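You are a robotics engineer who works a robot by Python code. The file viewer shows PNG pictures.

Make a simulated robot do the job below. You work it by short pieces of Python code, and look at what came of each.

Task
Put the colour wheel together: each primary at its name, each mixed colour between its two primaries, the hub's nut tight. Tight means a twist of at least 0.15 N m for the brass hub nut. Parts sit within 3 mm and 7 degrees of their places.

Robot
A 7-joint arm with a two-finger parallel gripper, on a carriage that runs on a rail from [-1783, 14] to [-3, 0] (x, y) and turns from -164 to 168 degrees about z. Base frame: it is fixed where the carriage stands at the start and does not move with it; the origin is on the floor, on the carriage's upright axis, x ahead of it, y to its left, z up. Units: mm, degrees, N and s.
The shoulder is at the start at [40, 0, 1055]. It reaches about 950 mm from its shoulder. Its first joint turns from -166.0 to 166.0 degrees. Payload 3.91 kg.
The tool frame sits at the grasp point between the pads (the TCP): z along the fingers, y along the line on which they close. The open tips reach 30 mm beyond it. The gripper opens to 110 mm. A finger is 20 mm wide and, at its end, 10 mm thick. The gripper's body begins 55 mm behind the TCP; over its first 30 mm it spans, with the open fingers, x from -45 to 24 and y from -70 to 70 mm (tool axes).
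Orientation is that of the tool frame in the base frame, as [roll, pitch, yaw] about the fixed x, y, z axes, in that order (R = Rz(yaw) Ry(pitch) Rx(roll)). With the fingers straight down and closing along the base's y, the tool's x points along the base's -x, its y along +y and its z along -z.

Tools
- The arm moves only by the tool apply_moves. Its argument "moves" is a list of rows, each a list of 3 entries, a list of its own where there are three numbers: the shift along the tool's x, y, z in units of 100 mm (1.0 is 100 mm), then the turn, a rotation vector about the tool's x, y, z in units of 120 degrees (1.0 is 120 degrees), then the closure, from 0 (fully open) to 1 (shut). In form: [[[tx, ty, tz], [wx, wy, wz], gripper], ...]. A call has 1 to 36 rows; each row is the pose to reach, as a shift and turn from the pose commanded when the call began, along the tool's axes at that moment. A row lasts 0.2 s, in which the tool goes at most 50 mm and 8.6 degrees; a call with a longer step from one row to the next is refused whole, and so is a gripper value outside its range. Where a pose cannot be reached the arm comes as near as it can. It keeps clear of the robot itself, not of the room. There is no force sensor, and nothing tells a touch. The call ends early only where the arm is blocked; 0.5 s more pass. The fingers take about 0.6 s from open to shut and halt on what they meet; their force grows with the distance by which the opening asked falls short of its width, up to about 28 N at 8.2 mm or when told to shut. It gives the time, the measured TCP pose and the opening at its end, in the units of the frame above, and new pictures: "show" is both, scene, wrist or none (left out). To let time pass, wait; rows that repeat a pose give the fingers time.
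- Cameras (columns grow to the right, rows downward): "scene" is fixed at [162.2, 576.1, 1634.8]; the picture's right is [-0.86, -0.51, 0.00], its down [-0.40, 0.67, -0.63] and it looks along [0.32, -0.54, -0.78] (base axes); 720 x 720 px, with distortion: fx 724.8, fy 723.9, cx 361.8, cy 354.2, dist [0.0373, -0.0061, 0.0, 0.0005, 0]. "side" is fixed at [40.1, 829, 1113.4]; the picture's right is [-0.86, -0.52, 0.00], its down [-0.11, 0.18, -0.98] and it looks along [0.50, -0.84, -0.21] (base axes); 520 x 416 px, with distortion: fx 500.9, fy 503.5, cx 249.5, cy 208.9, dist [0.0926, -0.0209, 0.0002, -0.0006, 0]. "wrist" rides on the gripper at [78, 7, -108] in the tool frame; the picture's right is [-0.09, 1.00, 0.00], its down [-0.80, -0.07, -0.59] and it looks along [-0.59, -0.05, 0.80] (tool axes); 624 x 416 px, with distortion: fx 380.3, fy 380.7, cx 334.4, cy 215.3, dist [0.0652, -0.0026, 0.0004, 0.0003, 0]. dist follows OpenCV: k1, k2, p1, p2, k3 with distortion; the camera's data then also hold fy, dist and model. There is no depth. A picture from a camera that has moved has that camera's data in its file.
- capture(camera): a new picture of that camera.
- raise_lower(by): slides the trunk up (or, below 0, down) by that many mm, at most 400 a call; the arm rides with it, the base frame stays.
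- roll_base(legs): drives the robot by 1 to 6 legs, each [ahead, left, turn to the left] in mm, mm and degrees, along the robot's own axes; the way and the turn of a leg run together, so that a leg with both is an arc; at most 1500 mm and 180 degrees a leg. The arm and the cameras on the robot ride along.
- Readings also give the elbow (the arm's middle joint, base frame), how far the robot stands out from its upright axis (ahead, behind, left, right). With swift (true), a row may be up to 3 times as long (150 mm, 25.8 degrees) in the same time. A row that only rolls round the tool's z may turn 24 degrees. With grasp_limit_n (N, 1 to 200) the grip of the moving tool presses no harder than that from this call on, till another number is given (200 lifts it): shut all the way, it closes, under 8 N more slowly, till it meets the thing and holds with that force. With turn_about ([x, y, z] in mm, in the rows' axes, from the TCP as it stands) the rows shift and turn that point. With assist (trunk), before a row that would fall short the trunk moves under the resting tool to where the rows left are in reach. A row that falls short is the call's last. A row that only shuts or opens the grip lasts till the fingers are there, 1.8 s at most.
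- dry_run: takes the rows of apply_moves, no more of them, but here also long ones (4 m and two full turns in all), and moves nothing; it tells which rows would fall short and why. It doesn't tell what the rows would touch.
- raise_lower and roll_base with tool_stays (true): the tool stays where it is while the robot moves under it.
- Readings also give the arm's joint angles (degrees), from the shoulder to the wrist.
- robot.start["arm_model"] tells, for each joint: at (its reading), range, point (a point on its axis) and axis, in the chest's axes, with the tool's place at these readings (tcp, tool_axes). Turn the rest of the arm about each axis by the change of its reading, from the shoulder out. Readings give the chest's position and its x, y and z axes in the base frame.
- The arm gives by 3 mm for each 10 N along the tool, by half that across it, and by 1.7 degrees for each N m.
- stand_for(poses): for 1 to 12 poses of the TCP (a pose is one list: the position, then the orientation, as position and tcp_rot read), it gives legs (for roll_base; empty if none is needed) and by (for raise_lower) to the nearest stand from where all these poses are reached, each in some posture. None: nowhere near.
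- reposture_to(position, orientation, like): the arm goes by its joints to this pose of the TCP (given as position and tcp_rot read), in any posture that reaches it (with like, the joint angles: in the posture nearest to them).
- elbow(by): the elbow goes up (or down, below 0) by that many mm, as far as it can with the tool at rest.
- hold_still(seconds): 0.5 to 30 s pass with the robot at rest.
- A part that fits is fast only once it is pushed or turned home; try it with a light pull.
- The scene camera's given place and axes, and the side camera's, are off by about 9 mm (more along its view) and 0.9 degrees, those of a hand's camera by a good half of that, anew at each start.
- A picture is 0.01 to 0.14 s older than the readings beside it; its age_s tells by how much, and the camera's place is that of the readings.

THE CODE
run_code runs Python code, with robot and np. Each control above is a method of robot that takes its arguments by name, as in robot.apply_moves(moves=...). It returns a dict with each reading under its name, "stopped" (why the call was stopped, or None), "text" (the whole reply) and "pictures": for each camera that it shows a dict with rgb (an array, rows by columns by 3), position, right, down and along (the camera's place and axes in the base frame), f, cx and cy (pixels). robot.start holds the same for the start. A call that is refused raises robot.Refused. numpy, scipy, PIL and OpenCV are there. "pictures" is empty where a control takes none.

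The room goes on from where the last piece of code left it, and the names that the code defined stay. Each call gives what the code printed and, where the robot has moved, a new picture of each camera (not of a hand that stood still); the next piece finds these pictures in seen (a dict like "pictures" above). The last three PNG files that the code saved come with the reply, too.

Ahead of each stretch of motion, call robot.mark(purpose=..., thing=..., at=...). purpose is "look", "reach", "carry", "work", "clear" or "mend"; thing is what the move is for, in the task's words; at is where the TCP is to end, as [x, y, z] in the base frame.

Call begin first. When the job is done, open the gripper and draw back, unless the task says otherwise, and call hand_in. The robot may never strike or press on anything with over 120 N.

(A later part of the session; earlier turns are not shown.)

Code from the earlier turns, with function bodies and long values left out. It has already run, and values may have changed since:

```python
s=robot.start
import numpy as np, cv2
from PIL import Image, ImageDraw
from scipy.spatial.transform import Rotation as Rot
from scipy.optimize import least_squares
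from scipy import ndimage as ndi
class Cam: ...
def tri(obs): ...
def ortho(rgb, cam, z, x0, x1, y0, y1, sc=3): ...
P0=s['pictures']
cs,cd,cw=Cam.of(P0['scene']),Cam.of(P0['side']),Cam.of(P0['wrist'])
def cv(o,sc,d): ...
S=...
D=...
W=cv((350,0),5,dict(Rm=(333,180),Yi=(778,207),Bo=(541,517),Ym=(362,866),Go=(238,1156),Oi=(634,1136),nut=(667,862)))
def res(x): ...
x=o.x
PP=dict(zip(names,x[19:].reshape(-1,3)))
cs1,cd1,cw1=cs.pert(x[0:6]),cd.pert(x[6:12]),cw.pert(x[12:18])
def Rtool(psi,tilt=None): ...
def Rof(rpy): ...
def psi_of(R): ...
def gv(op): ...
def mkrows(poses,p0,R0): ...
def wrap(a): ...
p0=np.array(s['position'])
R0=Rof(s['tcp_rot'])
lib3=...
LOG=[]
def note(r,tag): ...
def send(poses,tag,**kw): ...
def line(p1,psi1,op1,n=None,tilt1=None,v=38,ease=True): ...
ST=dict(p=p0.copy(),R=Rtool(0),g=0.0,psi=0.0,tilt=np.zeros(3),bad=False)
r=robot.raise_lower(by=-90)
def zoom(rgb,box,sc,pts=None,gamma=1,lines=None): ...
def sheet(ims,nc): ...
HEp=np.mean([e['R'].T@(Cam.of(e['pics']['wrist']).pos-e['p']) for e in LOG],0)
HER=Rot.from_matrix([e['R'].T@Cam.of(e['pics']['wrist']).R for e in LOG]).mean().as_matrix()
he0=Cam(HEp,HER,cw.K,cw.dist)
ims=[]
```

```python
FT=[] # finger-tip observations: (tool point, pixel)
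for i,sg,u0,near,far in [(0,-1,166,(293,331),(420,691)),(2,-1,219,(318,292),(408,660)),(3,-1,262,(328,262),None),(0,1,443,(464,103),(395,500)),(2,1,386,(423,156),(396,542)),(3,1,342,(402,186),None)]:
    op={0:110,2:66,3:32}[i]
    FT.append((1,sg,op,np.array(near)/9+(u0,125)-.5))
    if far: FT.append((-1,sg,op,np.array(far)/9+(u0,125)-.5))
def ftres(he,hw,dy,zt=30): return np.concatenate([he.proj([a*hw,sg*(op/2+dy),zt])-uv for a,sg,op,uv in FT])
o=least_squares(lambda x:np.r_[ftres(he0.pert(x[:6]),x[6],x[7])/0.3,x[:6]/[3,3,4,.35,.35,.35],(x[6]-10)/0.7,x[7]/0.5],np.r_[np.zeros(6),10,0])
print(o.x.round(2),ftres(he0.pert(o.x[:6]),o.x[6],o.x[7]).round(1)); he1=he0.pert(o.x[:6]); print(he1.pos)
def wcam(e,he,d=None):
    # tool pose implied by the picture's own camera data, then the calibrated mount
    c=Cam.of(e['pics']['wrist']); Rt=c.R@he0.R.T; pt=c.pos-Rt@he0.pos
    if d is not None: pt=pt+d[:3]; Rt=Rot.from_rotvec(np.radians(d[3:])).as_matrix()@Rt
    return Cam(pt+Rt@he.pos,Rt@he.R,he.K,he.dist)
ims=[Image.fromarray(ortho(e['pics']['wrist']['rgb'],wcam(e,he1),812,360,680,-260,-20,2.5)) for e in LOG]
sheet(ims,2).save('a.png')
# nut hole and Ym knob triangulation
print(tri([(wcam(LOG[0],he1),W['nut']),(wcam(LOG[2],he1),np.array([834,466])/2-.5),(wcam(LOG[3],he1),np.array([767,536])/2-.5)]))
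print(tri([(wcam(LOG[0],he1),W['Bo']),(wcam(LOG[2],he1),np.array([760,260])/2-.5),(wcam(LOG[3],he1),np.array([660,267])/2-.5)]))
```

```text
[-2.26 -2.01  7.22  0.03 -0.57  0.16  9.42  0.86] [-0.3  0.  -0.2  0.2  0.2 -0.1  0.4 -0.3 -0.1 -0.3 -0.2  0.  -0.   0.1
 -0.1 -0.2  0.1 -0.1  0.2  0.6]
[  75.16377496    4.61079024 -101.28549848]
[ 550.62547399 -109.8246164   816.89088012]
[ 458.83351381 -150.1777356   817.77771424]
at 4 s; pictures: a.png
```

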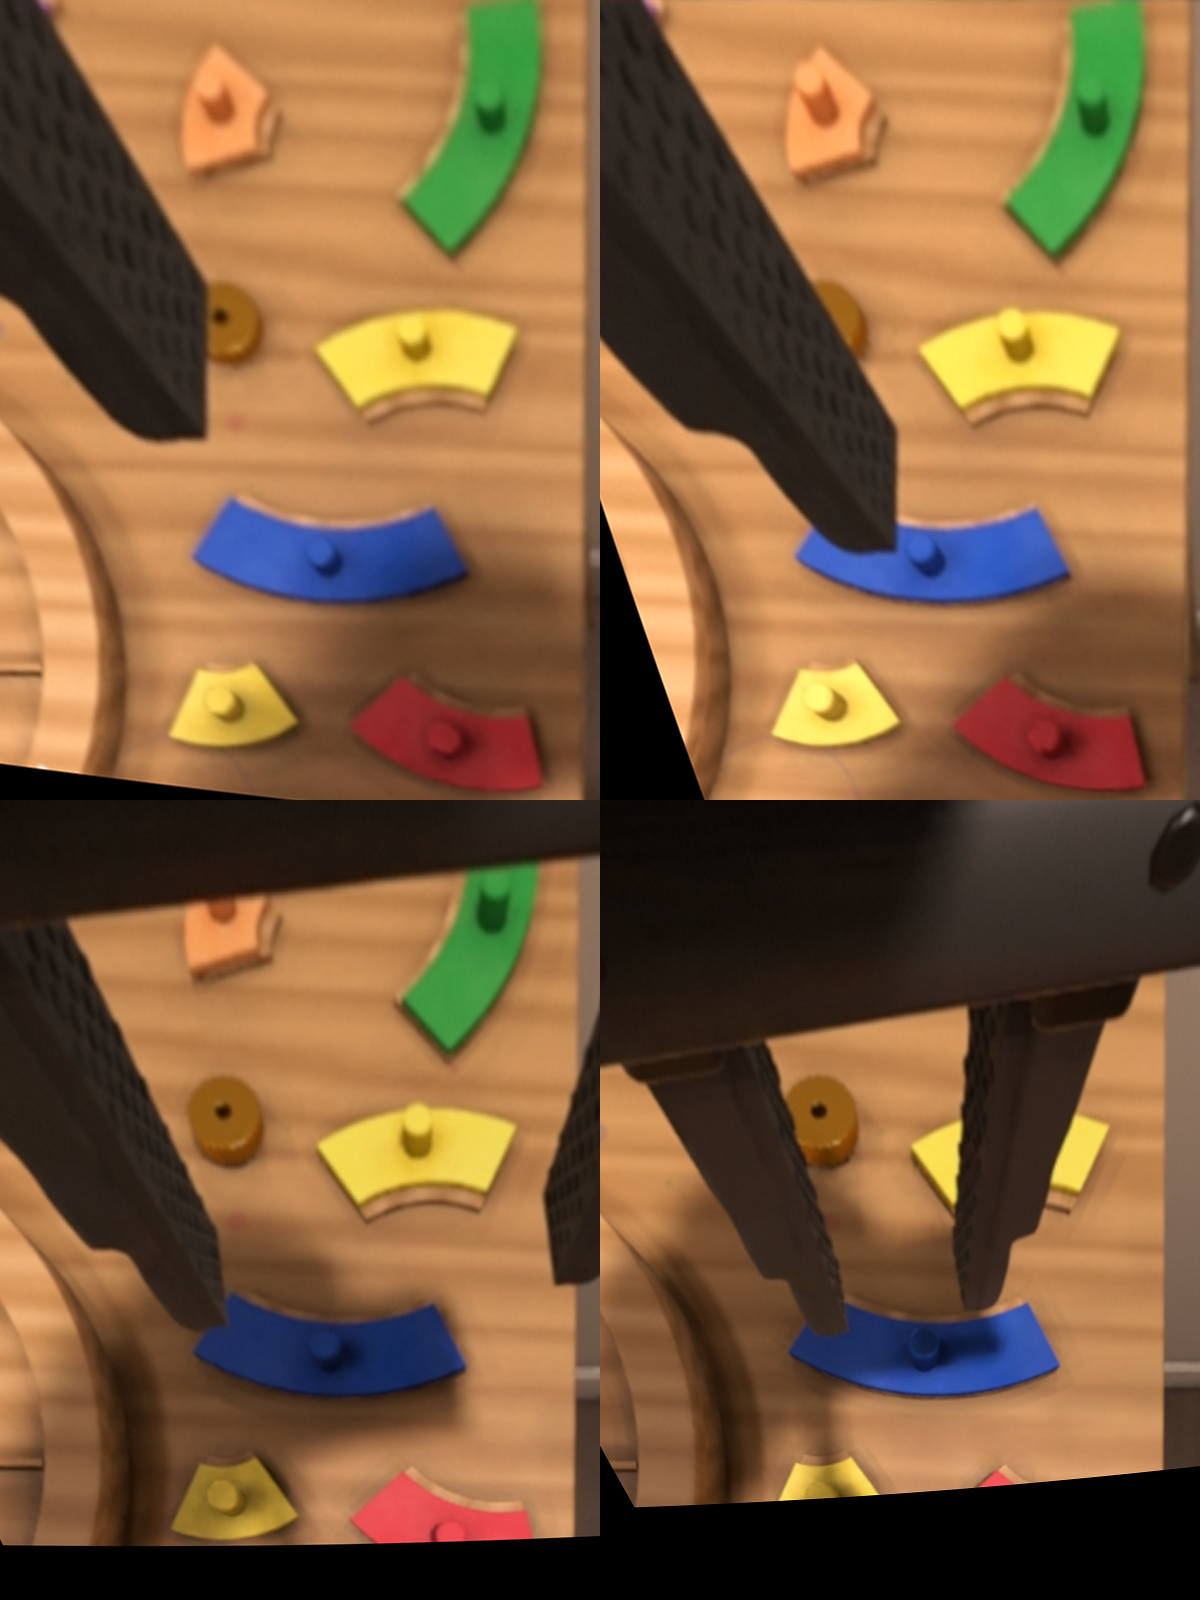

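```python
lib4=r'''
from scipy.special import erf
def rot2(a): a=np.radians(a); return np.array([[np.cos(a),-np.sin(a)],[np.sin(a),np.cos(a)]])
def outline(G,ring,kind,u):
    # local points (origin at the knob, x outward) and outward normals of a piece's coloured top
    ri,ro,g,ha,rk=G['ri'+ring],G['ro'+ring],G['g'+ring],np.radians(G['ha'+ring]),G['rk'+ring]
    P=np.zeros((len(u),2)); N=np.zeros((len(u),2))
    for kd,r,sg in ((0,ro,1),(1,ri,-1)):
        m=kind==kd; a=u[m]*(ha-np.arcsin(g/r)); d=np.c_[np.cos(a),np.sin(a)]; P[m]=r*d; N[m]=sg*d
    for kd,sg in ((2,1),(3,-1)):
        m=kind==kd; a0,a1=np.sqrt(ri*ri-g*g),np.sqrt(ro*ro-g*g); l=a0+(a1-a0)*(u[m]+1)/2
        d=np.array([np.cos(ha),sg*np.sin(ha)]); n=np.array([-np.sin(ha),sg*np.cos(ha)])
        P[m]=l[:,None]*d-g*n; N[m]=n
    P[:,0]-=rk
    return P,N
def samples(ring,step=3.0):
    L={'o':(108,80,30),'m':(78,48,30),'i':(48,18,30)}[ring]; K=[];U=[]
    for kd,l in ((0,L[0]),(1,L[1]),(2,L[2]),(3,L[2])):
        m=1-2*3.0/l; n=max(3,int(l*m/step)); K+=[kd]*n; U+=list(np.linspace(-m,m,n))
    return np.array(K),np.array(U)
def place3(P2,pose,z):
    # pose: x,y,phi[,tilt about local x, tilt about local y]
    Q=np.c_[P2,np.zeros(len(P2))]
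    if len(pose)>3: Q=Q@Rot.from_rotvec(np.radians([pose[3],pose[4],0])).as_matrix().T
    return np.c_[Q[:,:2]@rot2(pose[2]).T+np.asarray(pose[:2]),Q[:,2]+z]
def samp(img,uv):
    return np.stack([ndi.map_coordinates(img[...,c],[uv[...,1],uv[...,0]],order=1,mode='nearest') for c in range(3)],-1)
def gripmask(he,op,shape,dil=4):
    m=np.zeros(shape[:2],np.uint8)
    def box(x,y,z):
        P=np.array([[a,b,c] for a in x for b in y for c in z],float)
        cv2.fillConvexPoly(m,cv2.convexHull(np.round(he.proj(P)).astype(np.int32)),1)
    for sg in (-1,1):
        box((-10,10),(sg*op/2,sg*(op/2+10.5)),(5,30))
        box((-11,11),(sg*op/2,sg*(op/2+14)),(-15,8))
        box((-11,11),(sg*op/2,sg*(op/2+16)),(-45,-10))
    cv2.fillConvexPoly(m,np.array([[0,322],[624,286],[624,416],[0,416]],np.int32),1)
    return cv2.dilate(m,np.ones((2*dil+1,2*dil+1),np.uint8))>0
WOOD=np.array([205.,150,98])
def meas_piece(rgb,cam,G,ring,pose,z,win,sig,mask=None,step=3.0,kap=0.55,mincon=0.45):
    img=rgb.astype(np.float32); H,Wd=img.shape[:2]
    kind,u=samples(ring,step); P2,N2=outline(G,ring,kind,u)
    P=place3(P2,pose,z); Nw=place3(P2+N2,pose,z)-P; T=np.cross([0,0,1.],Nw)
    ok=((P-cam.pos)@cam.R[:,2])>30
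    if not ok.all(): return None
    uv=cam.proj(P); t=cam.proj(P+0.1*T)-uv; t/=np.linalg.norm(t,axis=1,keepdims=True)
    n=np.c_[t[:,1],-t[:,0]]; n*=np.sign(np.sum(n*(cam.proj(P+0.1*Nw)-uv),1))[:,None]
    ws=np.maximum(0,np.sum(n*(cam.proj(P-[0,0,G['t']])-uv),1))
    mg=win+3
    ok&=(uv[:,0]>mg)&(uv[:,0]<Wd-1-mg)&(uv[:,1]>mg)&(uv[:,1]<H-1-mg)
    q=(P-cam.pos)@cam.R; ok&=np.hypot(q[:,0],q[:,1])/q[:,2]<1.1
    kn=cam.proj(np.array([[pose[0],pose[1],z+h] for h in np.linspace(0,G['kh'],6)]))
    kpx=cam.K[0]*G['kr']/((np.array([pose[0],pose[1],z+G['kh']])-cam.pos)@cam.R[:,2])
    ok&=np.min(np.linalg.norm(uv[:,None]-kn[None],axis=2),1)>kpx+3
    if mask is not None:
        ii=np.clip(np.round(uv).astype(int),0,[Wd-1,H-1]); ok&=~mask[ii[:,1],ii[:,0]]
    if ok.sum()<6: return None
    cin=np.median(samp(img,cam.proj(place3(P2-7*N2,pose,z)))[ok],0)
    w=WOOD/np.linalg.norm(WOOD); d=cin-w*(cin@w); d=d/(d@d)
    out=[]
    for i in np.where(ok)[0]:
        ss=np.arange(-win-2.5*sig,win+2.5*sig+ws[i]+.01,0.5)
        pr=np.mean([samp(img,uv[i]+ss[:,None]*n[i]+k*t[i]) for k in (-1,0,1)],0)@d
        ds=np.arange(-win,win+.01,0.1)
        A=0.5*(1-erf((ss[None]-ds[:,None])/(sig*1.414))); B=0.5*(1-erf((ss[None]-ds[:,None]-ws[i])/(sig*1.414)))
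        X=np.stack([A,B-A,1-B],-1); reg=np.array([kap,-1,1-kap])*(0.6 if ws[i]>3 else 3.0)
        M=np.einsum('dsi,dsj->dij',X,X)+np.outer(reg,reg)+1e-6*np.eye(3); b=np.einsum('dsi,s->di',X,pr)
        c=np.linalg.solve(M,b[...,None])[...,0]; er=pr@pr-np.sum(c*b,1); j=np.argmin(er)
        con=c[j,0]-c[j,2]
        if j in (0,len(ds)-1) or con<mincon or np.sqrt(max(er[j],0)/len(ss))>0.13*con: continue
        out.append((kind[i],u[i],*(uv[i]+ds[j]*n[i]),*n[i]))
    return np.array(out) if len(out)>=6 else None
def meas_edge(rgb,cam,P,T,win,mask=None,minmag=4,pol=None):
    # plain edges: strongest colour step across the projected line; returns index, pixel, normal
    img=rgb.astype(np.float32); H,Wd=img.shape[:2]
    q=(P-cam.pos)@cam.R; ok=(q[:,2]>30)&(np.hypot(q[:,0],q[:,1])<1.1*q[:,2])
    uv=cam.proj(P); t=cam.proj(P+0.1*T)-uv; t/=np.linalg.norm(t,axis=1,keepdims=True); n=np.c_[t[:,1],-t[:,0]]
    mg=win+3; ok&=(uv[:,0]>mg)&(uv[:,0]<Wd-1-mg)&(uv[:,1]>mg)&(uv[:,1]<H-1-mg)
    if mask is not None:
        ii=np.clip(np.nan_to_num(np.round(uv)),0,[Wd-1,H-1]).astype(int); ok&=~mask[ii[:,1],ii[:,0]]
    out=[]; ss=np.arange(-win-1.5,win+1.51,0.25)
    for i in np.where(ok)[0]:
        pr=np.mean([samp(img,uv[i]+ss[:,None]*n[i]+k*t[i]) for k in (-1.5,-.5,.5,1.5)],0)
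        g3=ndi.gaussian_filter1d(pr,2.0,axis=0,order=1,mode='nearest')*4
        g=np.linalg.norm(g3,axis=1) if pol is None else g3.sum(1)/1.732*pol[i]
        g=g[6:-6]; j=np.argmax(g)
        if j in (0,len(g)-1) or g[j]<minmag: continue
        dd=0.5*(g[j-1]-g[j+1])/(g[j-1]-2*g[j]+g[j+1]-1e-9)
        out.append((i,*(uv[i]+(ss[6+j]+0.25*dd)*n[i]),*n[i]))
    return np.array(out).reshape(-1,5)
def piece_line(G,ring,pose,z):
    k=np.r_[[0]*20,[2]*2,[1]*20,[3]*2]; u=np.r_[np.linspace(-1,1,20),1,-1,np.linspace(1,-1,20),-1,1]
    return place3(outline(G,ring,k,u)[0],pose,z)
def circ(c,r,z,n=48):
    a=np.linspace(0,2*np.pi,n+1); return np.c_[c[0]+r*np.cos(a),c[1]+r*np.sin(a),np.full(n+1,z)]
'''
open('lib4.py','w').write(lib4); exec(lib4)
G=dict(rio=85.,roo=115.,rim=54.5,rom=84.5,rii=24.,roi=54.,go=2.5,gm=2.5,gi=2.5,hao=30.,ham=30.,hai=30.,rko=100.,rkm=69.5,rki=39.,t=4.,kr=6.5,kh=14.)
PH=dict(Om=18,Ro=4,Gi=180,Pm=188,Po=10,Bm=0,Ri=0,Yo=2,Pi=130,Oi=72,Go=-110,Bi=-93,Gm=187,Ym=8,Bo=178,Yi=188,Rm=165,Oo=28)
POSE={k:np.array([PP[k][0],PP[k][1],PH[k]]) for k in PH}
zt=812.3
def fit1(rgb,cam,ring,pose,z,sig,wins=(5,3,2),mask=None,free=(0,1,2),step=3.0):
    pose=np.array(pose,float); free=list(free)
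    for w in wins:
        m=meas_piece(rgb,cam,G,ring,pose,z,w,sig,mask,step)
        if m is None: return pose,None,0
        P2=outline(G,ring,m[:,0],m[:,1])[0]
        def f(x):
            p=pose.copy(); p[free]=x
            return np.sum((cam.proj(place3(P2,p,z))-m[:,2:4])*m[:,4:6],1)
        o=least_squares(f,pose[free],loss='soft_l1',f_scale=0.4); pose[free]=o.x
    return pose,np.std(o.fun),len(m)
L=[]
for k in PH:
    POSE[k],sd,n=fit1(P0['scene']['rgb'],cs1,k[1],POSE[k],zt,0.8,(4,3,2)); print(k,POSE[k].round(1),sd,n)
    L.append(cs1.proj(piece_line(G,k[1],POSE[k],zt)))
zoom(P0['scene']['rgb'],(90,200,580,650),3,lines=L).save('a.png')
```

```text
Om [702.5 296.   16. ] 0.5026051445985712 46
Ro [610.9 232.    3. ] 0.319357619139348 69
Gi [535.3 254.7 178.3] 0.42826650698182145 29
Pm [543.4 348.1 187.2] 0.48716000280919997 51
Po [461.9 316.6   9.2] 0.3977564152407931 72
Bm [385.1 344.7  -0.5] 0.5887924473688743 54
Ri [384.2 258.2   0.8] 0.5433045943622618 34
Yo [326.6 313.7   1.8] 0.3877359061775367 74
Pi [683.7 -12.2 129.2] 0.12687772657491242 27
Oi [634.6 -97.9  75.8] 0.19338070418640405 10
Go [ 635.6 -211.7 -108.4] 0.24652910788557802 66
Bi [606.3  85.3 -89.6] 0.45005522595572556 28
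Gm [605.   -2.6 186.8] 0.285369756664905 50
Ym [ 542.4 -181.1    5.2] 0.40481733869978886 47
Bo [ 456.  -146.2  177. ] 0.18801751162179253 70
Yi [ 396.2 -103.5  183.3] 0.36240376814197295 24
Rm [ 381.9 -194.1  162.5] 0.3581593557201609 49
Oo [ 285.9 -133.6   29.5] 0.34210517028322873 74
at 4 s; pictures: a.png
```

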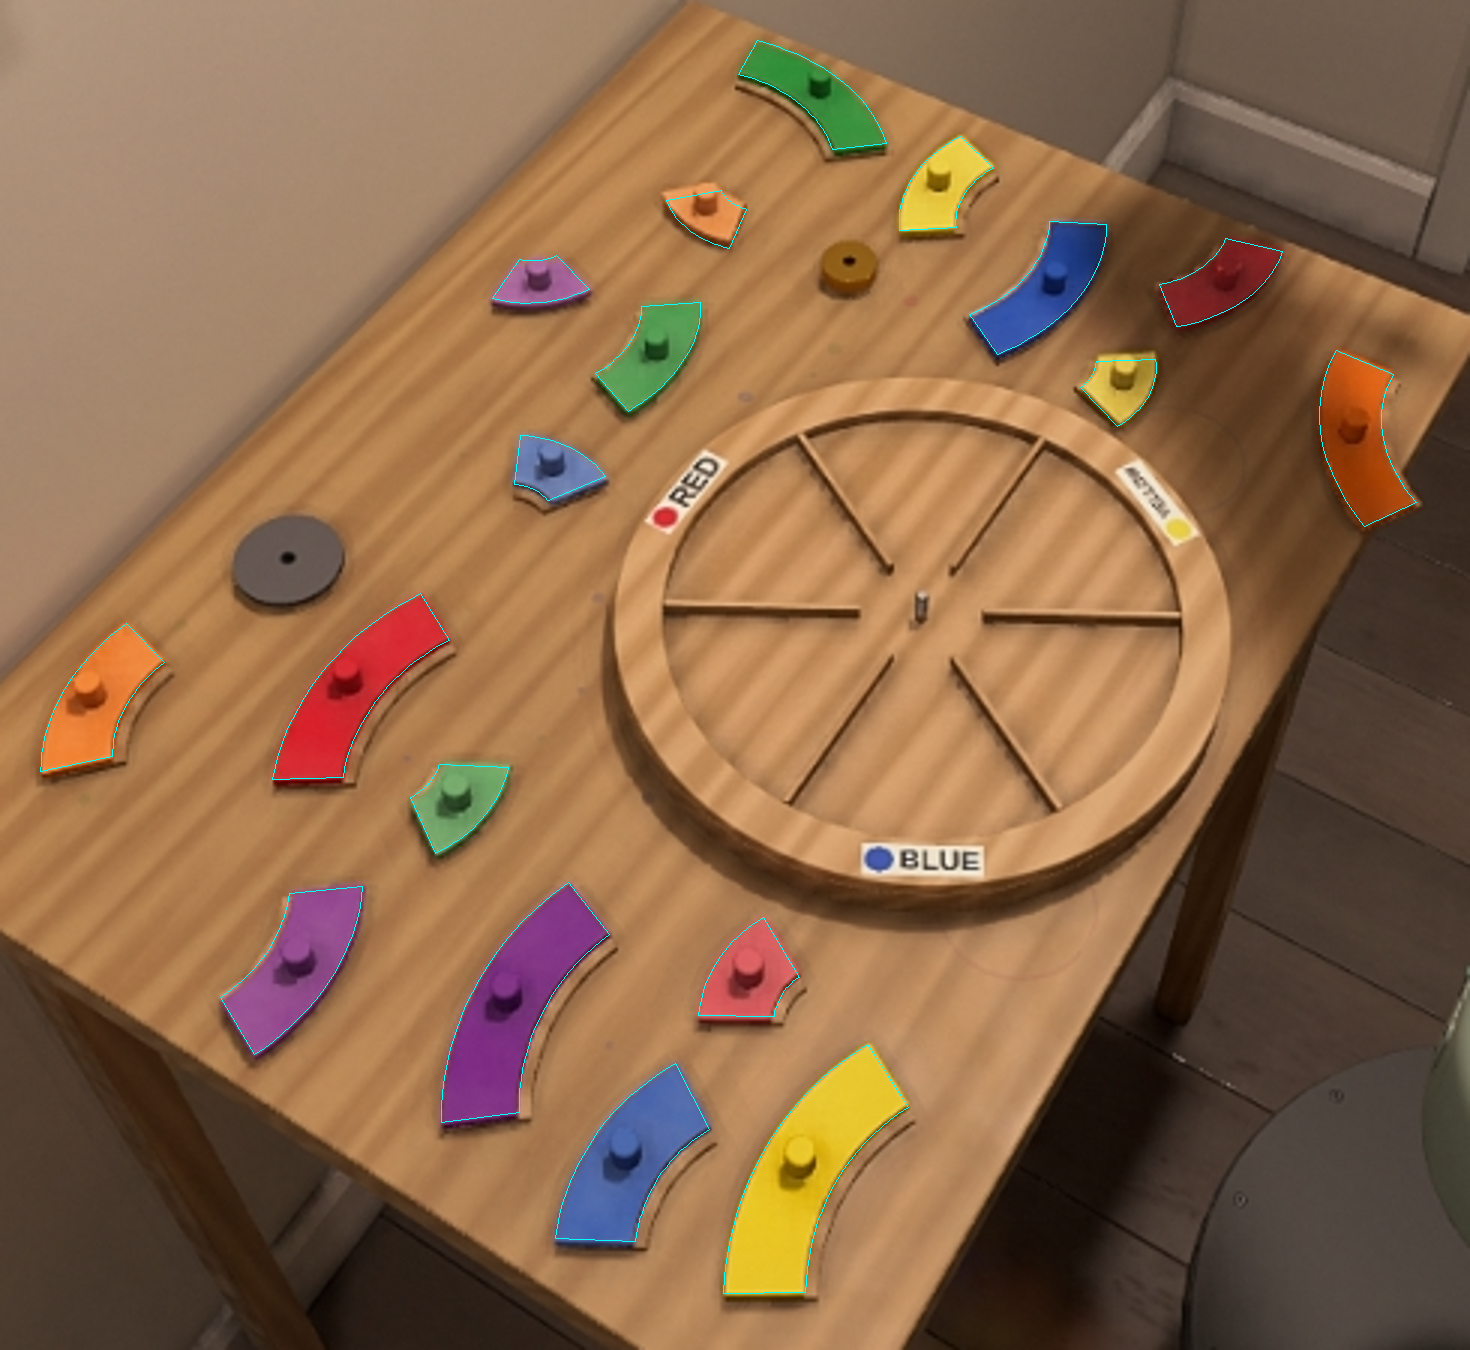

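```python
lib5=r'''
from scipy.sparse import lil_matrix
class BA:
    def __init__(s): s.v={}; s.pri={}; s.blocks=[]
    def add(s,k,val,sd=None,mean=None):
        s.v[k]=np.atleast_1d(np.array(val,float))
        if sd is not None: s.pri[k]=(np.atleast_1d(np.array(val if mean is None else mean,float)).copy(),np.broadcast_to(np.array(sd,float),s.v[k].shape))
    def solve(s,it=6,fixed=(),c=1.5,verbose=True):
        used=[k for k in s.v if k not in fixed and any(k in b[1] for b in s.blocks)]
        idx={}; n=0
        for k in used: idx[k]=np.arange(n,n+len(s.v[k])); n+=len(s.v[k])
        for _ in range(it):
            H=np.eye(n)*1e-6; g=np.zeros(n); cost=0
            for k in used:
                if k in s.pri:
                    m,sd=s.pri[k]; H[idx[k],idx[k]]+=1/sd**2; g[idx[k]]+=(s.v[k]-m)/sd**2
            for name,keys,f,wt in s.blocks:
                r=f(s.v); w=wt/(1+(r/c)**2); J=[]; I=[]
                for k in keys:
                    if k not in idx: continue
                    for j in range(len(s.v[k])):
                        s.v[k][j]+=1e-4; J.append((f(s.v)-r)/1e-4); s.v[k][j]-=1e-4; I.append(idx[k][j])
                if not J: continue
                J=np.array(J); H[np.ix_(I,I)]+=(J*w)@J.T; g[I]+=(J*w)@r; cost+=np.sum(w*r*r)
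            d=-np.linalg.solve(H,g)
            for k in used: s.v[k]+=d[idx[k]]
        C=np.linalg.inv(H); s.sd={k:np.sqrt(np.diag(C)[idx[k]]) for k in used}
        if verbose: print('cost',round(cost,1),'last step',np.abs(d).max().round(3))
def Gof(v):
    G=dict(t=v['t'][0],kr=v['knob'][0],kh=v['knob'][1])
    for r in 'omi':
        for n,x in zip(('ri','ro','g','ha','rk'),v['geo'+r]): G[n+r]=x
    return G
def camof(v,sh):
    if sh=='scene': return cs.pert(v['scene'])
    if sh=='side': return cd.pert(v['side'])
    pt,Rt=TP[sh]; he=he0.pert(v['he']); d=v['d%d'%sh]
    pt=pt+d[:3]; Rt=Rot.from_rotvec(np.radians(d[3:])).as_matrix()@Rt
    return Cam(pt+Rt@he.pos,Rt@he.R,he.K,he.dist)
def camkeys(sh): return [sh] if isinstance(sh,str) else ['he','d%d'%sh]
TP={}
def addshot(i):
    c=Cam.of(LOG[i]['pics']['wrist']); Rt=c.R@he0.R.T; TP[i]=(c.pos-Rt@he0.pos,Rt)
    ba.add('d%d'%i,np.zeros(6),[.5,.5,.5,.1,.1,.1])
def imgof(sh): return P0[sh]['rgb'] if isinstance(sh,str) else LOG[sh]['pics']['wrist']['rgb']
def maskof(sh): return None if isinstance(sh,str) else gripmask(he0.pert(ba.v['he']),LOG[sh]['op'],(416,624))
def piece_block(sh,k,win,key=None,zkey='zt',rgb=None):
    key=key or k; v=ba.v; ring=k[1]
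    m=meas_piece(imgof(sh) if rgb is None else rgb,camof(v,sh),Gof(v),ring,v[key],v[zkey][0],win,0.8 if isinstance(sh,str) else 1.1,maskof(sh))
    if m is None: return None
    def f(v): return np.sum((camof(v,sh).proj(place3(outline(Gof(v),ring,m[:,0],m[:,1])[0],v[key],v[zkey][0]))-m[:,2:4])*m[:,4:6],1)/0.35
    return (('piece',sh,key),camkeys(sh)+[key,zkey,'geo'+ring],f,0.25)
def rimpts(v,which,a):
    cx,cy,th=v['wheel']; Rin,Rout,zr,zf=v['rim']
    r,z={'in':(Rin,zr),'out':(Rout,zr),'floor':(Rin,zf)}[which]
    return np.c_[cx+r*np.cos(a),cy+r*np.sin(a),np.full(len(a),z)]
def rim_block(sh,which,win,extra=None):
    v=ba.v; cam=camof(v,sh); a=np.radians(np.arange(0,360,2.)); P=rimpts(v,which,a); Nn=np.c_[np.cos(a),np.sin(a),0*a]; T=np.c_[-np.sin(a),np.cos(a),0*a]
    d=cam.pos-P; fc=np.sum(d*Nn,1)/np.linalg.norm(d,axis=1)
    rel=np.abs((np.degrees(a)-v['wheel'][2])%60-30)
    keep={'in':(np.abs(fc)>0.12)&(rel>3),'out':np.abs(fc)>0.08,'floor':(fc<-0.2)&(rel>5)}[which]
    if which!='floor': keep&=np.abs((np.degrees(a)-v['wheel'][2]+60)%120-60)>14
    if extra is not None: keep&=extra(np.degrees(a))
    if keep.sum()<3: return None
    a,P,T,Nn=a[keep],P[keep],T[keep],Nn[keep]
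    uv=cam.proj(P); t=cam.proj(P+.1*T)-uv; n=np.c_[t[:,1],-t[:,0]]
    sg=np.sign(np.sum(n*(cam.proj(P+.1*Nn)-uv),1))*{'in':1,'out':-1,'floor':-1}[which]
    m=meas_edge(imgof(sh),cam,P,T,win,maskof(sh),pol=sg)
    if len(m)<5: return None
    aa=a[m[:,0].astype(int)]
    def f(v): return np.sum((camof(v,sh).proj(rimpts(v,which,aa))-m[:,1:3])*m[:,3:5],1)/0.4
    return (('rim',sh,which),camkeys(sh)+['wheel','rim'],f,0.25)
def pt_block(sh,name,keys,fn,uv,sd=0.5):
    uv=np.array(uv,float)
    return (('pt',sh,name),camkeys(sh)+keys,lambda v:(camof(v,sh).proj(fn(v))-uv).ravel()/sd,1.0)
'''
open('lib5.py','w').write(lib5); exec(lib5)
ba=BA()
ba.add('scene',x[0:6],[5,5,8,.55,.55,.55],np.zeros(6)); ba.add('side',x[6:12],[5,5,8,.55,.55,.55],np.zeros(6))
ba.add('he',[-2.26,-2.01,7.22,0.03,-0.57,0.16],[3,3,5,.35,.35,.35],np.zeros(6))
ba.add('ft',[9.5,0.8],[0.7,0.7],[10,0.3]); ba.add('t',4.,.01); ba.add('knob',[6.5,14],[.5,3]); ba.add('zt',812.3)
ba.add('geoo',[85,115,2.5,30,100],[3,3,1,.3,3]); ba.add('geom',[54.5,84.5,2.5,30,69.5],[3,3,1,.3,3]); ba.add('geoi',[24,54,2.5,30,39],[3,3,1,.3,3])
POSE['Oi']=np.array([637.6,-100.5,72]); POSE['Yi']=np.array([396.5,-105.2,187])
for k in POSE: ba.add(k,POSE[k])
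ba.add('wheel',[409,76,0],[50,50,5]); ba.add('rim',[116,137,829,821],[5,5,10,10])
ba.add('nut',PP['nut']); ba.add('wash',PP['wash']); ba.add('zstud',840)
for i in range(4): addshot(i)
base=[(('ft',),['he','ft'],lambda v:ftres(he0.pert(v['he']),*v['ft'])/0.3,1.0)]
for sh,DD in (('scene',S),('side',D),(0,W)):
    for k,uv in DD.items():
        if len(k)==2: base.append(pt_block(sh,k,[k,'zt','knob'],lambda v,k=k:np.r_[v[k][:2],v['zt'][0]+v['knob'][1]],uv))
        elif k=='stud': base.append(pt_block(sh,k,['wheel','zstud'],lambda v:np.r_[v['wheel'][:2],v['zstud']],uv))
        else: base.append(pt_block(sh,k,[k],lambda v,k=k:v[k],uv))
for sh,k,uv in [(2,'nut',(834,466)),(3,'nut',(767,536))]: base.append(pt_block(sh,k,[k],lambda v,k=k:v[k],np.array(uv)/2-.5))
for sh,k,uv in [(2,'Bo',(760,260)),(3,'Bo',(660,267)),(2,'Yi',(913,77)),(2,'Ym',(653,456))]:
    base.append(pt_block(sh,k,[k,'zt','knob'],lambda v,k=k:np.r_[v[k][:2],v['zt'][0]+v['knob'][1]],np.array(uv)/2-.5,0.8))
ba.blocks=base+[b for b in [piece_block('scene',k,2.5) for k in POSE if k not in('Oi','Yi')] if b]
ba.solve(8,c=5)
for win in (5,3,2):
    bl=[piece_block(sh,k,win if sh!='scene' else 2) for sh in ['scene',0,1,2,3] for k in POSE]
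    if win<5: bl+=[rim_block(sh,w,win) for sh in ['scene','side',0,1,2,3] for w in ('in','out')]
    ba.blocks=base+[b for b in bl if b]; ba.solve(4)
for k in ba.v: print(k,ba.v[k].round(2),ba.sd.get(k,np.zeros(1)).round(2))
print([(b[0][1:],len(b[2](ba.v)),round(float(np.sqrt(np.mean(b[2](ba.v)**2))),1)) for b in ba.blocks if b[0][0] in('piece','rim')])
def overlay(sh,box=None,sc=2,rgb=None,extra=[]):
    v=ba.v; cam=camof(v,sh); G=Gof(v); L=[]
    cur=[]
    for k in POSE: cur+=[piece_line(G,k[1],v[k],v['zt'][0]),circ(v[k],G['kr'],v['zt'][0]+G['kh'])]
    cur+=[rimpts(v,w,np.radians(np.arange(0,361,3.))) for w in('in','out')]+list(extra)
    for P in cur:
        q=(P-cam.pos)@cam.R; ok=(q[:,2]>20)&(np.hypot(q[:,0],q[:,1])<1.3*q[:,2]); uv=cam.proj(P)
        L+=[[uv[i],uv[i+1]] for i in range(len(P)-1) if ok[i] and ok[i+1]]
    im=imgof(sh) if rgb is None else rgb
    return zoom(im,box or (0,0,im.shape[1],im.shape[0]),sc,lines=L)
overlay('scene',(90,200,580,650),3).save('a.png'); overlay(2,(230,0,624,310),4).save('b.png'); overlay(3,(190,0,624,310),4).save('c.png')
```

```text
cost 104.6 last step 0.0
cost 156.9 last step 0.892
cost 208.2 last step 0.3
cost 191.8 last step 0.152
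scene [-3.67  3.8   6.51 -0.28 -0.12 -0.45] [1.87 1.54 2.42 0.07 0.09 0.08]
side [-3.87 -0.11  1.86  0.13  0.17  0.52] [1.83 1.17 2.73 0.06 0.1  0.06]
he [-2.37 -3.44  7.04 -0.51 -0.53  0.16] [0.26 0.27 0.39 0.1  0.09 0.05]
ft [9.46 0.86] [0.05 0.11]
t [4.] [0.]
knob [ 6.5  12.49] [0.5  0.23]
zt [807.88] [0.82]
geoo [ 86.66 115.59   2.34  30.02 101.35] [0.72 0.73 0.51 0.23 0.77]
geom [56.23 85.69  1.94 30.05 71.  ] [0.89 0.89 0.51 0.23 0.94]
geoi [25.76 55.16  1.6  29.94 40.49] [1.09 1.08 0.57 0.25 1.13]
Om [707.47 293.49  16.62] [1.23 1.43 0.58]
Ro [616.05 229.04   3.06] [0.98 1.24 0.3 ]
Gi [539.18 251.06 178.59] [0.89 1.26 1.09]
Pm [547.63 344.95 187.48] [0.98 1.46 0.45]
Po [466.95 313.96   9.18] [0.84 1.36 0.26]
Bm [389.97 342.17  -0.43] [0.84 1.41 0.43]
Ri [389.07 255.57   0.82] [0.75 1.22 0.89]
Yo [331.14 310.97   1.56] [0.79 1.34 0.25]
Pi [687.83 -15.35 129.14] [1.05 0.87 1.49]
Oi [ 642.43 -104.85   76.42] [1.09 0.8  3.37]
Go [ 640.05 -216.53 -108.3 ] [0.89 0.52 0.19]
Bi [610.94  80.86 -90.96] [0.89 0.95 1.07]
Gm [609.29  -6.67 187.03] [0.86 0.81 0.6 ]
Ym [ 546.95 -185.94    5.48] [0.71 0.42 0.21]
Bo [ 459.48 -150.3   177.28] [0.54 0.39 0.11]
Yi [ 400.65 -111.04  186.03] [0.49 0.42 0.3 ]
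Rm [ 385.46 -199.21  162.58] [0.47 0.35 0.17]
Oo [ 290.19 -137.77   29.1 ] [0.51 0.6  0.35]
wheel [412.92  72.05   0.  ] [0.54 0.77 5.  ]
rim [116.58 137.63 824.91 821.  ] [ 0.3   0.35  0.79 10.  ]
nut [ 556.8  -108.11  812.33] [0.87 0.55 1.01]
wash [685.89 188.2  806.55] [1.67 1.62 1.64]
zstud [835.56] [1.06]
d0 [-0.22 -0.06  0.11 -0.01 -0.02 -0.07] [0.39 0.42 0.42 0.07 0.07 0.06]
d1 [ 0.18  0.21 -0.12  0.01 -0.04  0.03] [0.35 0.38 0.38 0.08 0.07 0.06]
d2 [-0.24  0.68  0.06 -0.02  0.02  0.08] [0.31 0.33 0.33 0.07 0.07 0.06]
d3 [ 0.21 -0.88  0.01 -0.03 -0.03  0.03] [0.35 0.35 0.38 0.08 0.08 0.06]
[(('scene', 'Om'), 47, 1.0), (('scene', 'Ro'), 69, 0.4), (('scene', 'Gi'), 30, 0.6), (('scene', 'Pm'), 51, 0.6), (('scene', 'Po'), 72, 0.3), (('scene', 'Bm'), 54, 0.8), (('scene', 'Ri'), 34, 0.2), (('scene', 'Yo'), 74, 0.7), (('scene', 'Pi'), 28, 0.6), (('scene', 'Oi'), 7, 4.0), (('scene', 'Go'), 66, 0.6), (('scene', 'Bi'), 29, 0.7), (('scene', 'Gm'), 50, 0.7), (('scene', 'Ym'), 48, 1.0), (('scene', 'Bo'), 71, 0.5), (('scene', 'Yi'), 23, 2.2), (('scene', 'Rm'), 49, 0.6), (('scene', 'Oo'), 74, 0.7), ((0, 'Oi'), 12, 2.1), ((0, 'Go'), 71, 0.4), ((0, 'Ym'), 49, 1.0), ((0, 'Bo'), 73, 0.3), ((0, 'Yi'), 34, 0.6), ((0, 'Rm'), 54, 0.4), ((1, 'Go'), 58, 0.4), ((1, 'Ym'), 49, 0.4), ((1, 'Bo'), 56, 0.3), ((1, 'Yi'), 34, 0.8), ((1, 'Rm'), 54, 0.6), ((2, 'Go'), 45, 0.5), ((2, 'Bi'), 10, 0.5), ((2, 'Ym'), 49, 0.8), ((2, 'Bo'), 66, 0.3), ((2, 'Yi'), 33, 0.8), ((2, 'Rm'), 27, 0.7), ((3, 'Ym'), 23, 0.7), ((3, 'Bo'), 63, 0.3), ((3, 'Yi'), 13, 0.6), (('scene', 'in'), 94, 0.3), (('scene', 'out'), 118, 0.3), (('side', 'in'), 93, 0.8), (('side', 'out'), 124, 0.9), ((0, 'in'), 28, 0.6), ((0, 'out'), 38, 0.4), ((1, 'out'), 26, 0.3), ((2, 'in'), 27, 0.7), ((2, 'out'), 37, 0.7), ((3, 'in'), 21, 1.0), ((3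, 'out'), 32, 1.0)]
at 4 s; pictures: a.png, b.png, c.png
```

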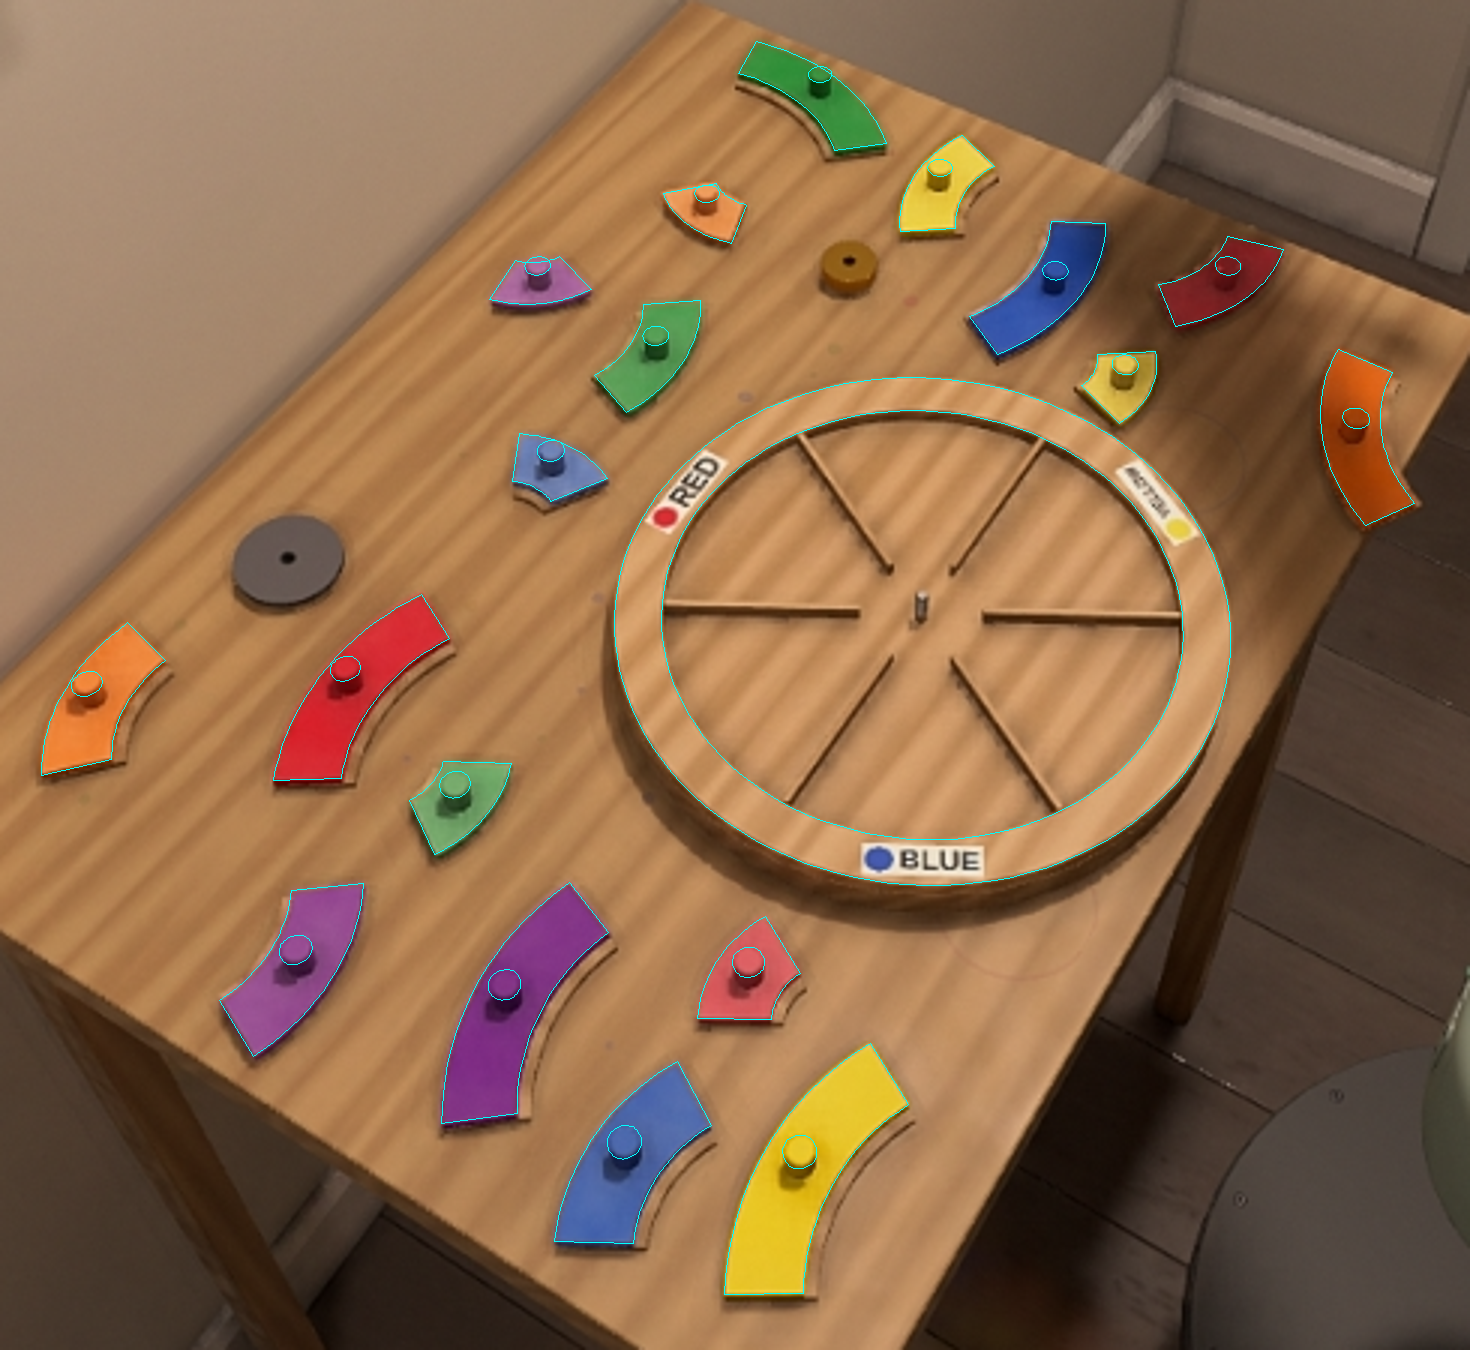

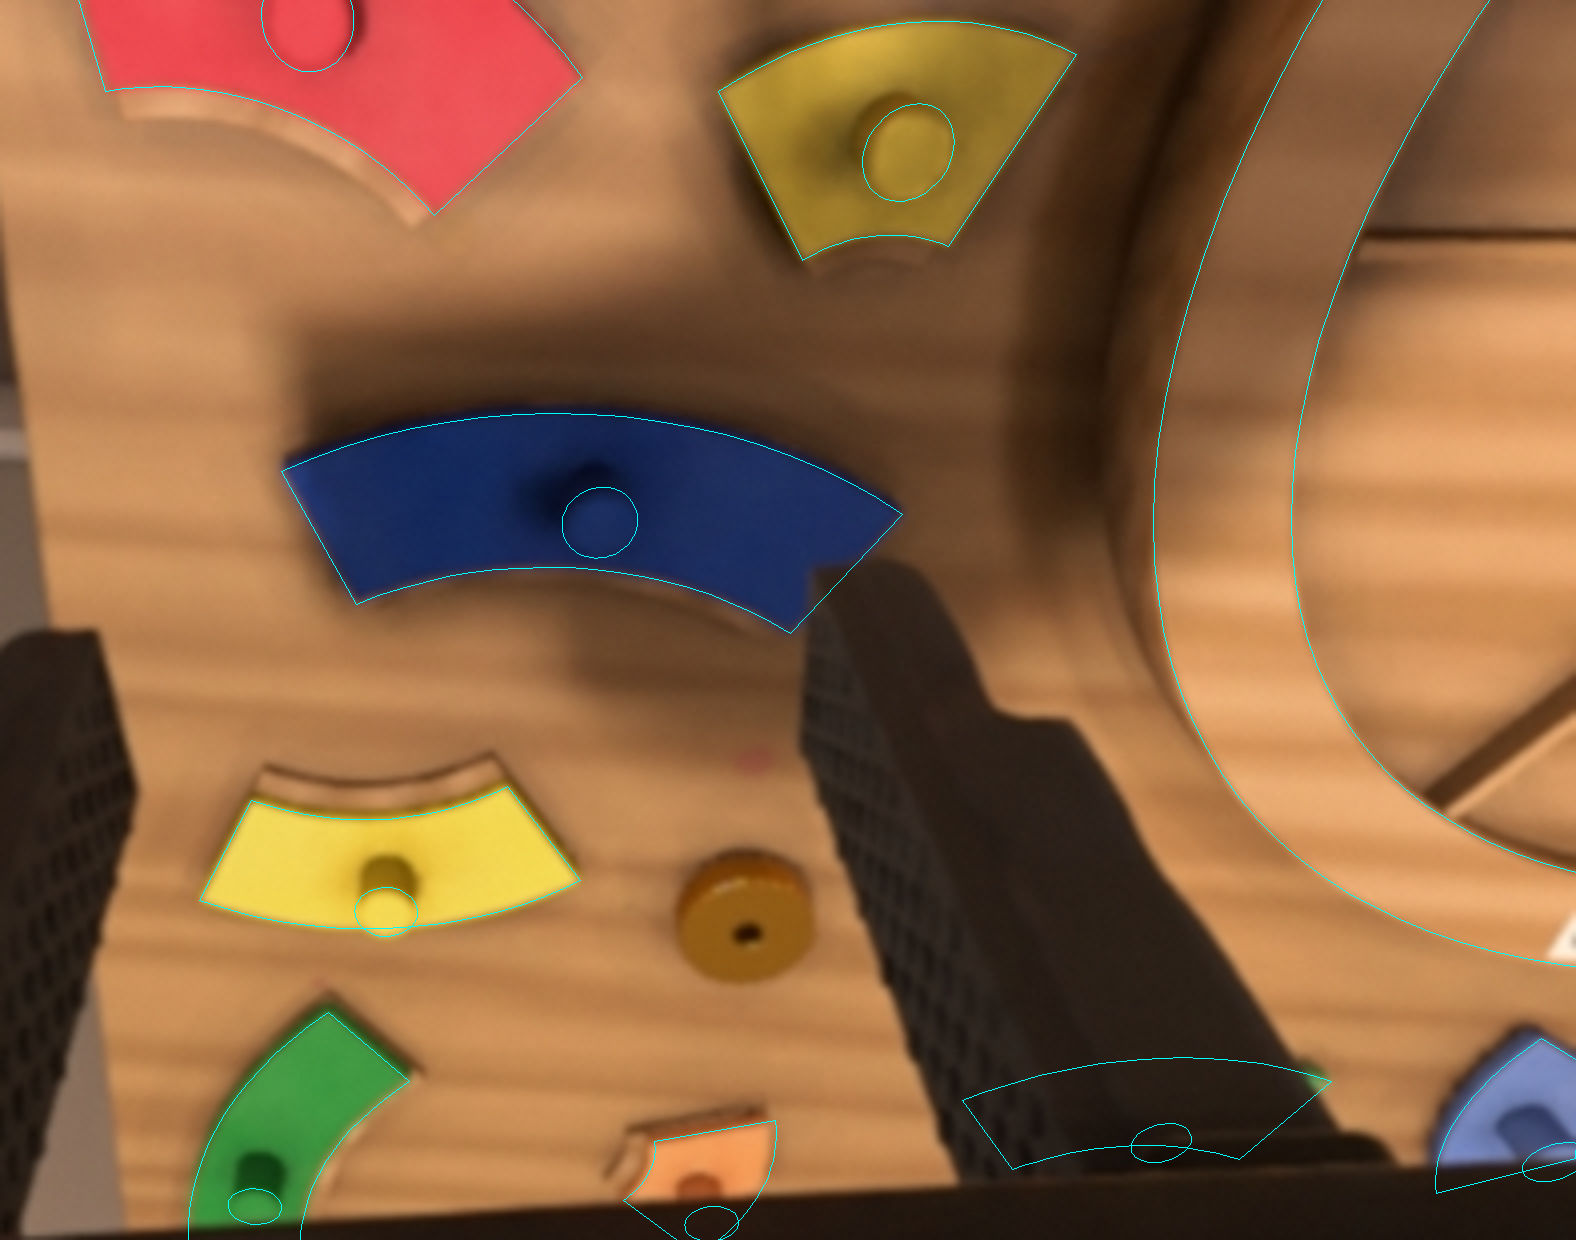

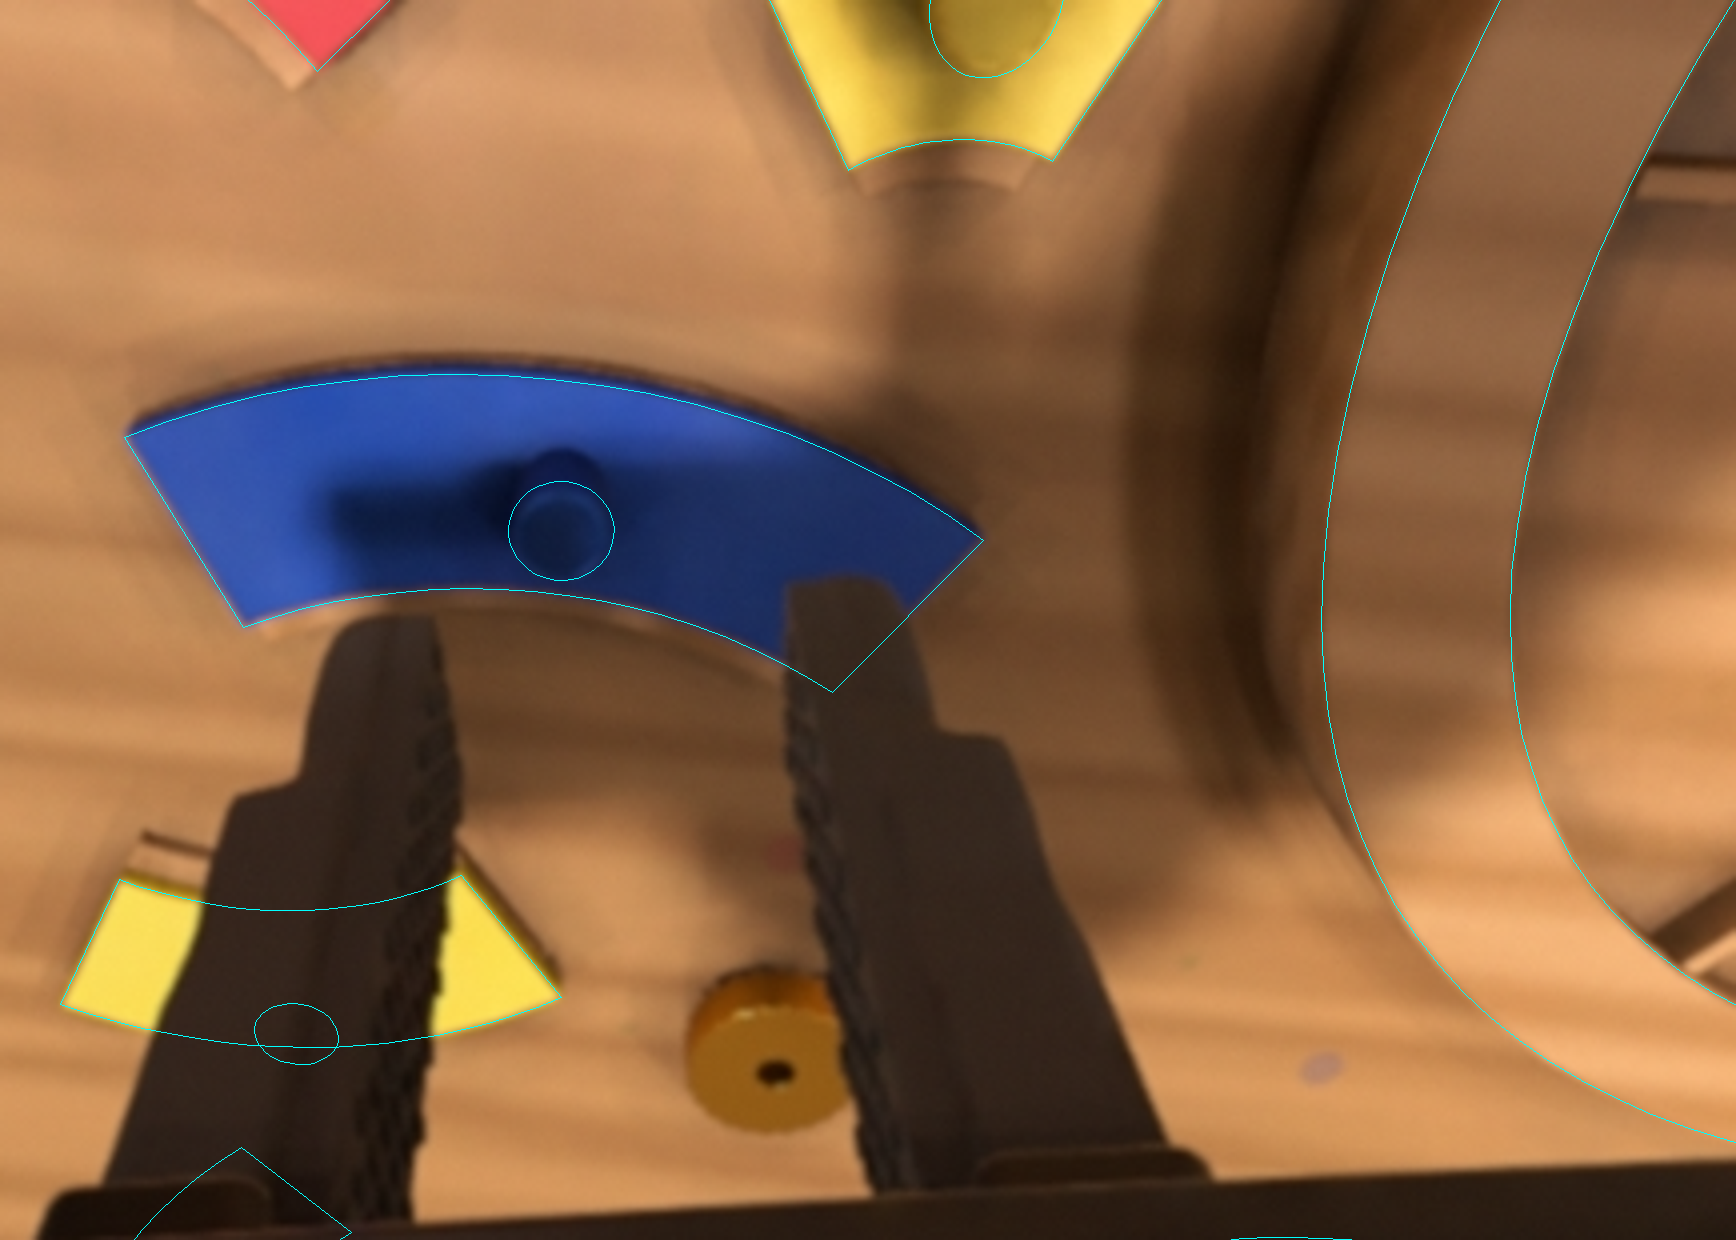

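```python
lib6=r'''
def toolof(i,v=None):
    v=v or ba.v; pt,Rt=TP[i]; d=v['d%d'%i]
    return pt+d[:3],Rot.from_rotvec(np.radians(d[3:])).as_matrix()@Rt
def trap(n,ramp=2):
    w=np.minimum(np.minimum(np.arange(1,n+1),np.arange(n,0,-1))/(ramp+1),1.0)
    return np.cumsum(w)/w.sum()
def travel(p1,psi1,op1,zc,tilt1=None,lift=(12,32),down=(),v=42,via=None):
    """rise by `lift` (one row each; sideways motion starts gently with the last), cruise at zc, end at p1.
    down: heights above p1 of the last rows before it (sideways motion ends with the first of them)"""
    p0=ST['p'].copy(); psi0=ST['psi']; t0=ST['tilt']; g0=ST['g']; p1=np.array(p1,float)
    t1=np.zeros(3) if tilt1 is None else np.array(tilt1,float); g1=gv(op1)
    def xy(u):
        if via is None: return p0[:2]+(p1[:2]-p0[:2])*u
        return (1-u)**2*p0[:2]+2*u*(1-u)*np.array(via)+u*u*p1[:2]
    for n in range(3,80):
        u=trap(n); uu=np.r_[0,u]
        dl=max(np.linalg.norm(xy(a)-xy(b)) for a,b in zip(uu[1:],uu[:-1]))
        da=np.diff(uu).max()*np.hypot(psi1-psi0,np.linalg.norm(t1-t0))
        if dl<=v and da<=8.3: break
    zs=[p0[2]+h for h in lift]; ze=[p1[2]+h for h in down]+[p1[2]]
    za=zs[-1] if zs else p0[2]; zb=ze[0]
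    out=[(np.r_[p0[:2],z],Rtool(psi0,t0),g0) for z in zs[:-1]]
    if zs: zz=[za]; m=n-2
    else: zz=[]; m=n-1
    for k in range(1,m+1):
        a=zc+(za-zc)*0.3**k; b=zc+(zb-zc)*0.3**(m+1-k); zz.append(a+b-zc)
    zz.append(zb)
    for ui,z in zip(u,zz): out.append((np.r_[xy(ui),z],Rtool(psi0+(psi1-psi0)*ui,t0+(t1-t0)*ui),g0+(g1-g0)*ui))
    out+=[(np.r_[p1[:2],z],Rtool(psi1,t1),g1) for z in ze[1:]]
    ST['psi']=psi1; ST['tilt']=t1
    return out
def grip(op):
    ST['g']=gv(op); return [(ST['p'].copy(),ST['R'],ST['g'])]
def show(i,box=(150,20,540,300),sc=4,lines=None,gamma=0.8): return zoom(LOG[i]['pics']['wrist']['rgb'],box,sc,lines=lines,gamma=gamma)
'''
open('lib6.py','w').write(lib6); exec(lib6)
for i in range(4):
    p,R=toolof(i); print(i,(p-LOG[i]['cp']).round(2),(p-LOG[i]['p']).round(2),Rot.from_matrix(R@LOG[i]['cR'].T).as_rotvec(degrees=True).round(2))
p,R=toolof(3)
tgt=np.r_[ba.v['Bo'][:2],ba.v['zt'][0]+32.5]+(ST['p']-p)
print(tgt)
robot.mark(purpose='reach',thing='outer blue piece',at=list(map(float,tgt)))
ps=[(ST['p']+(tgt-ST['p'])*[a,a,b],ST['R'],ST['g']) for a,b in [(.5,.3),(1,.65),(1,.9),(1,1)]]
send(ps,'grasp Bo'); addshot(4)
ba.blocks+=[b for b in [piece_block(4,k,4) for k in POSE]+[rim_block(4,w,4) for w in ('in','out')] if b]; ba.solve(4)
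p,R=toolof(4); print(p-ST['p'],R.T@(np.r_[ba.v['Bo'][:2],ba.v['zt']]-p),ba.v['zt'])
overlay(4,(150,0,624,310),3).save('a.png')
```

```text
0 [-0.37  0.49 -0.42] [-1.17 -0.61  0.28] [ 0.02 -0.13  0.01]
1 [-0.11 -0.25  0.65] [0.69 0.75 0.05] [ 0.03 -0.08  0.04]
2 [-0.48  1.83  0.6 ] [-0.48  0.53  0.8 ] [ 0.14 -0.22  0.11]
3 [ 0.28  0.58 -0.38] [ 0.88 -0.62 -1.08] [ 0.06  0.21 -0.18]
[ 459.20531637 -150.88006582  840.75921763]
[4] grasp Bo t=5.2 p=[ 459.3 -149.4  840. ] psi=9.8 op=31.8 err=[ 0.1  1.5 -0.8] dR=[ 0.08  0.12 -0.2 ] j=[25.2, 23.8, 6.5, 116.6, -4.1, 40.0, -25.8] chestz=966.0 stopped=None
cost 209.4 last step 0.17
[ 1.53806859  0.76077142 -0.12755139] [ 0.72652095 -0.31978563 33.42819483] [807.2049339]
at 5 s; pictures: scene, wrist, side, a.png
```

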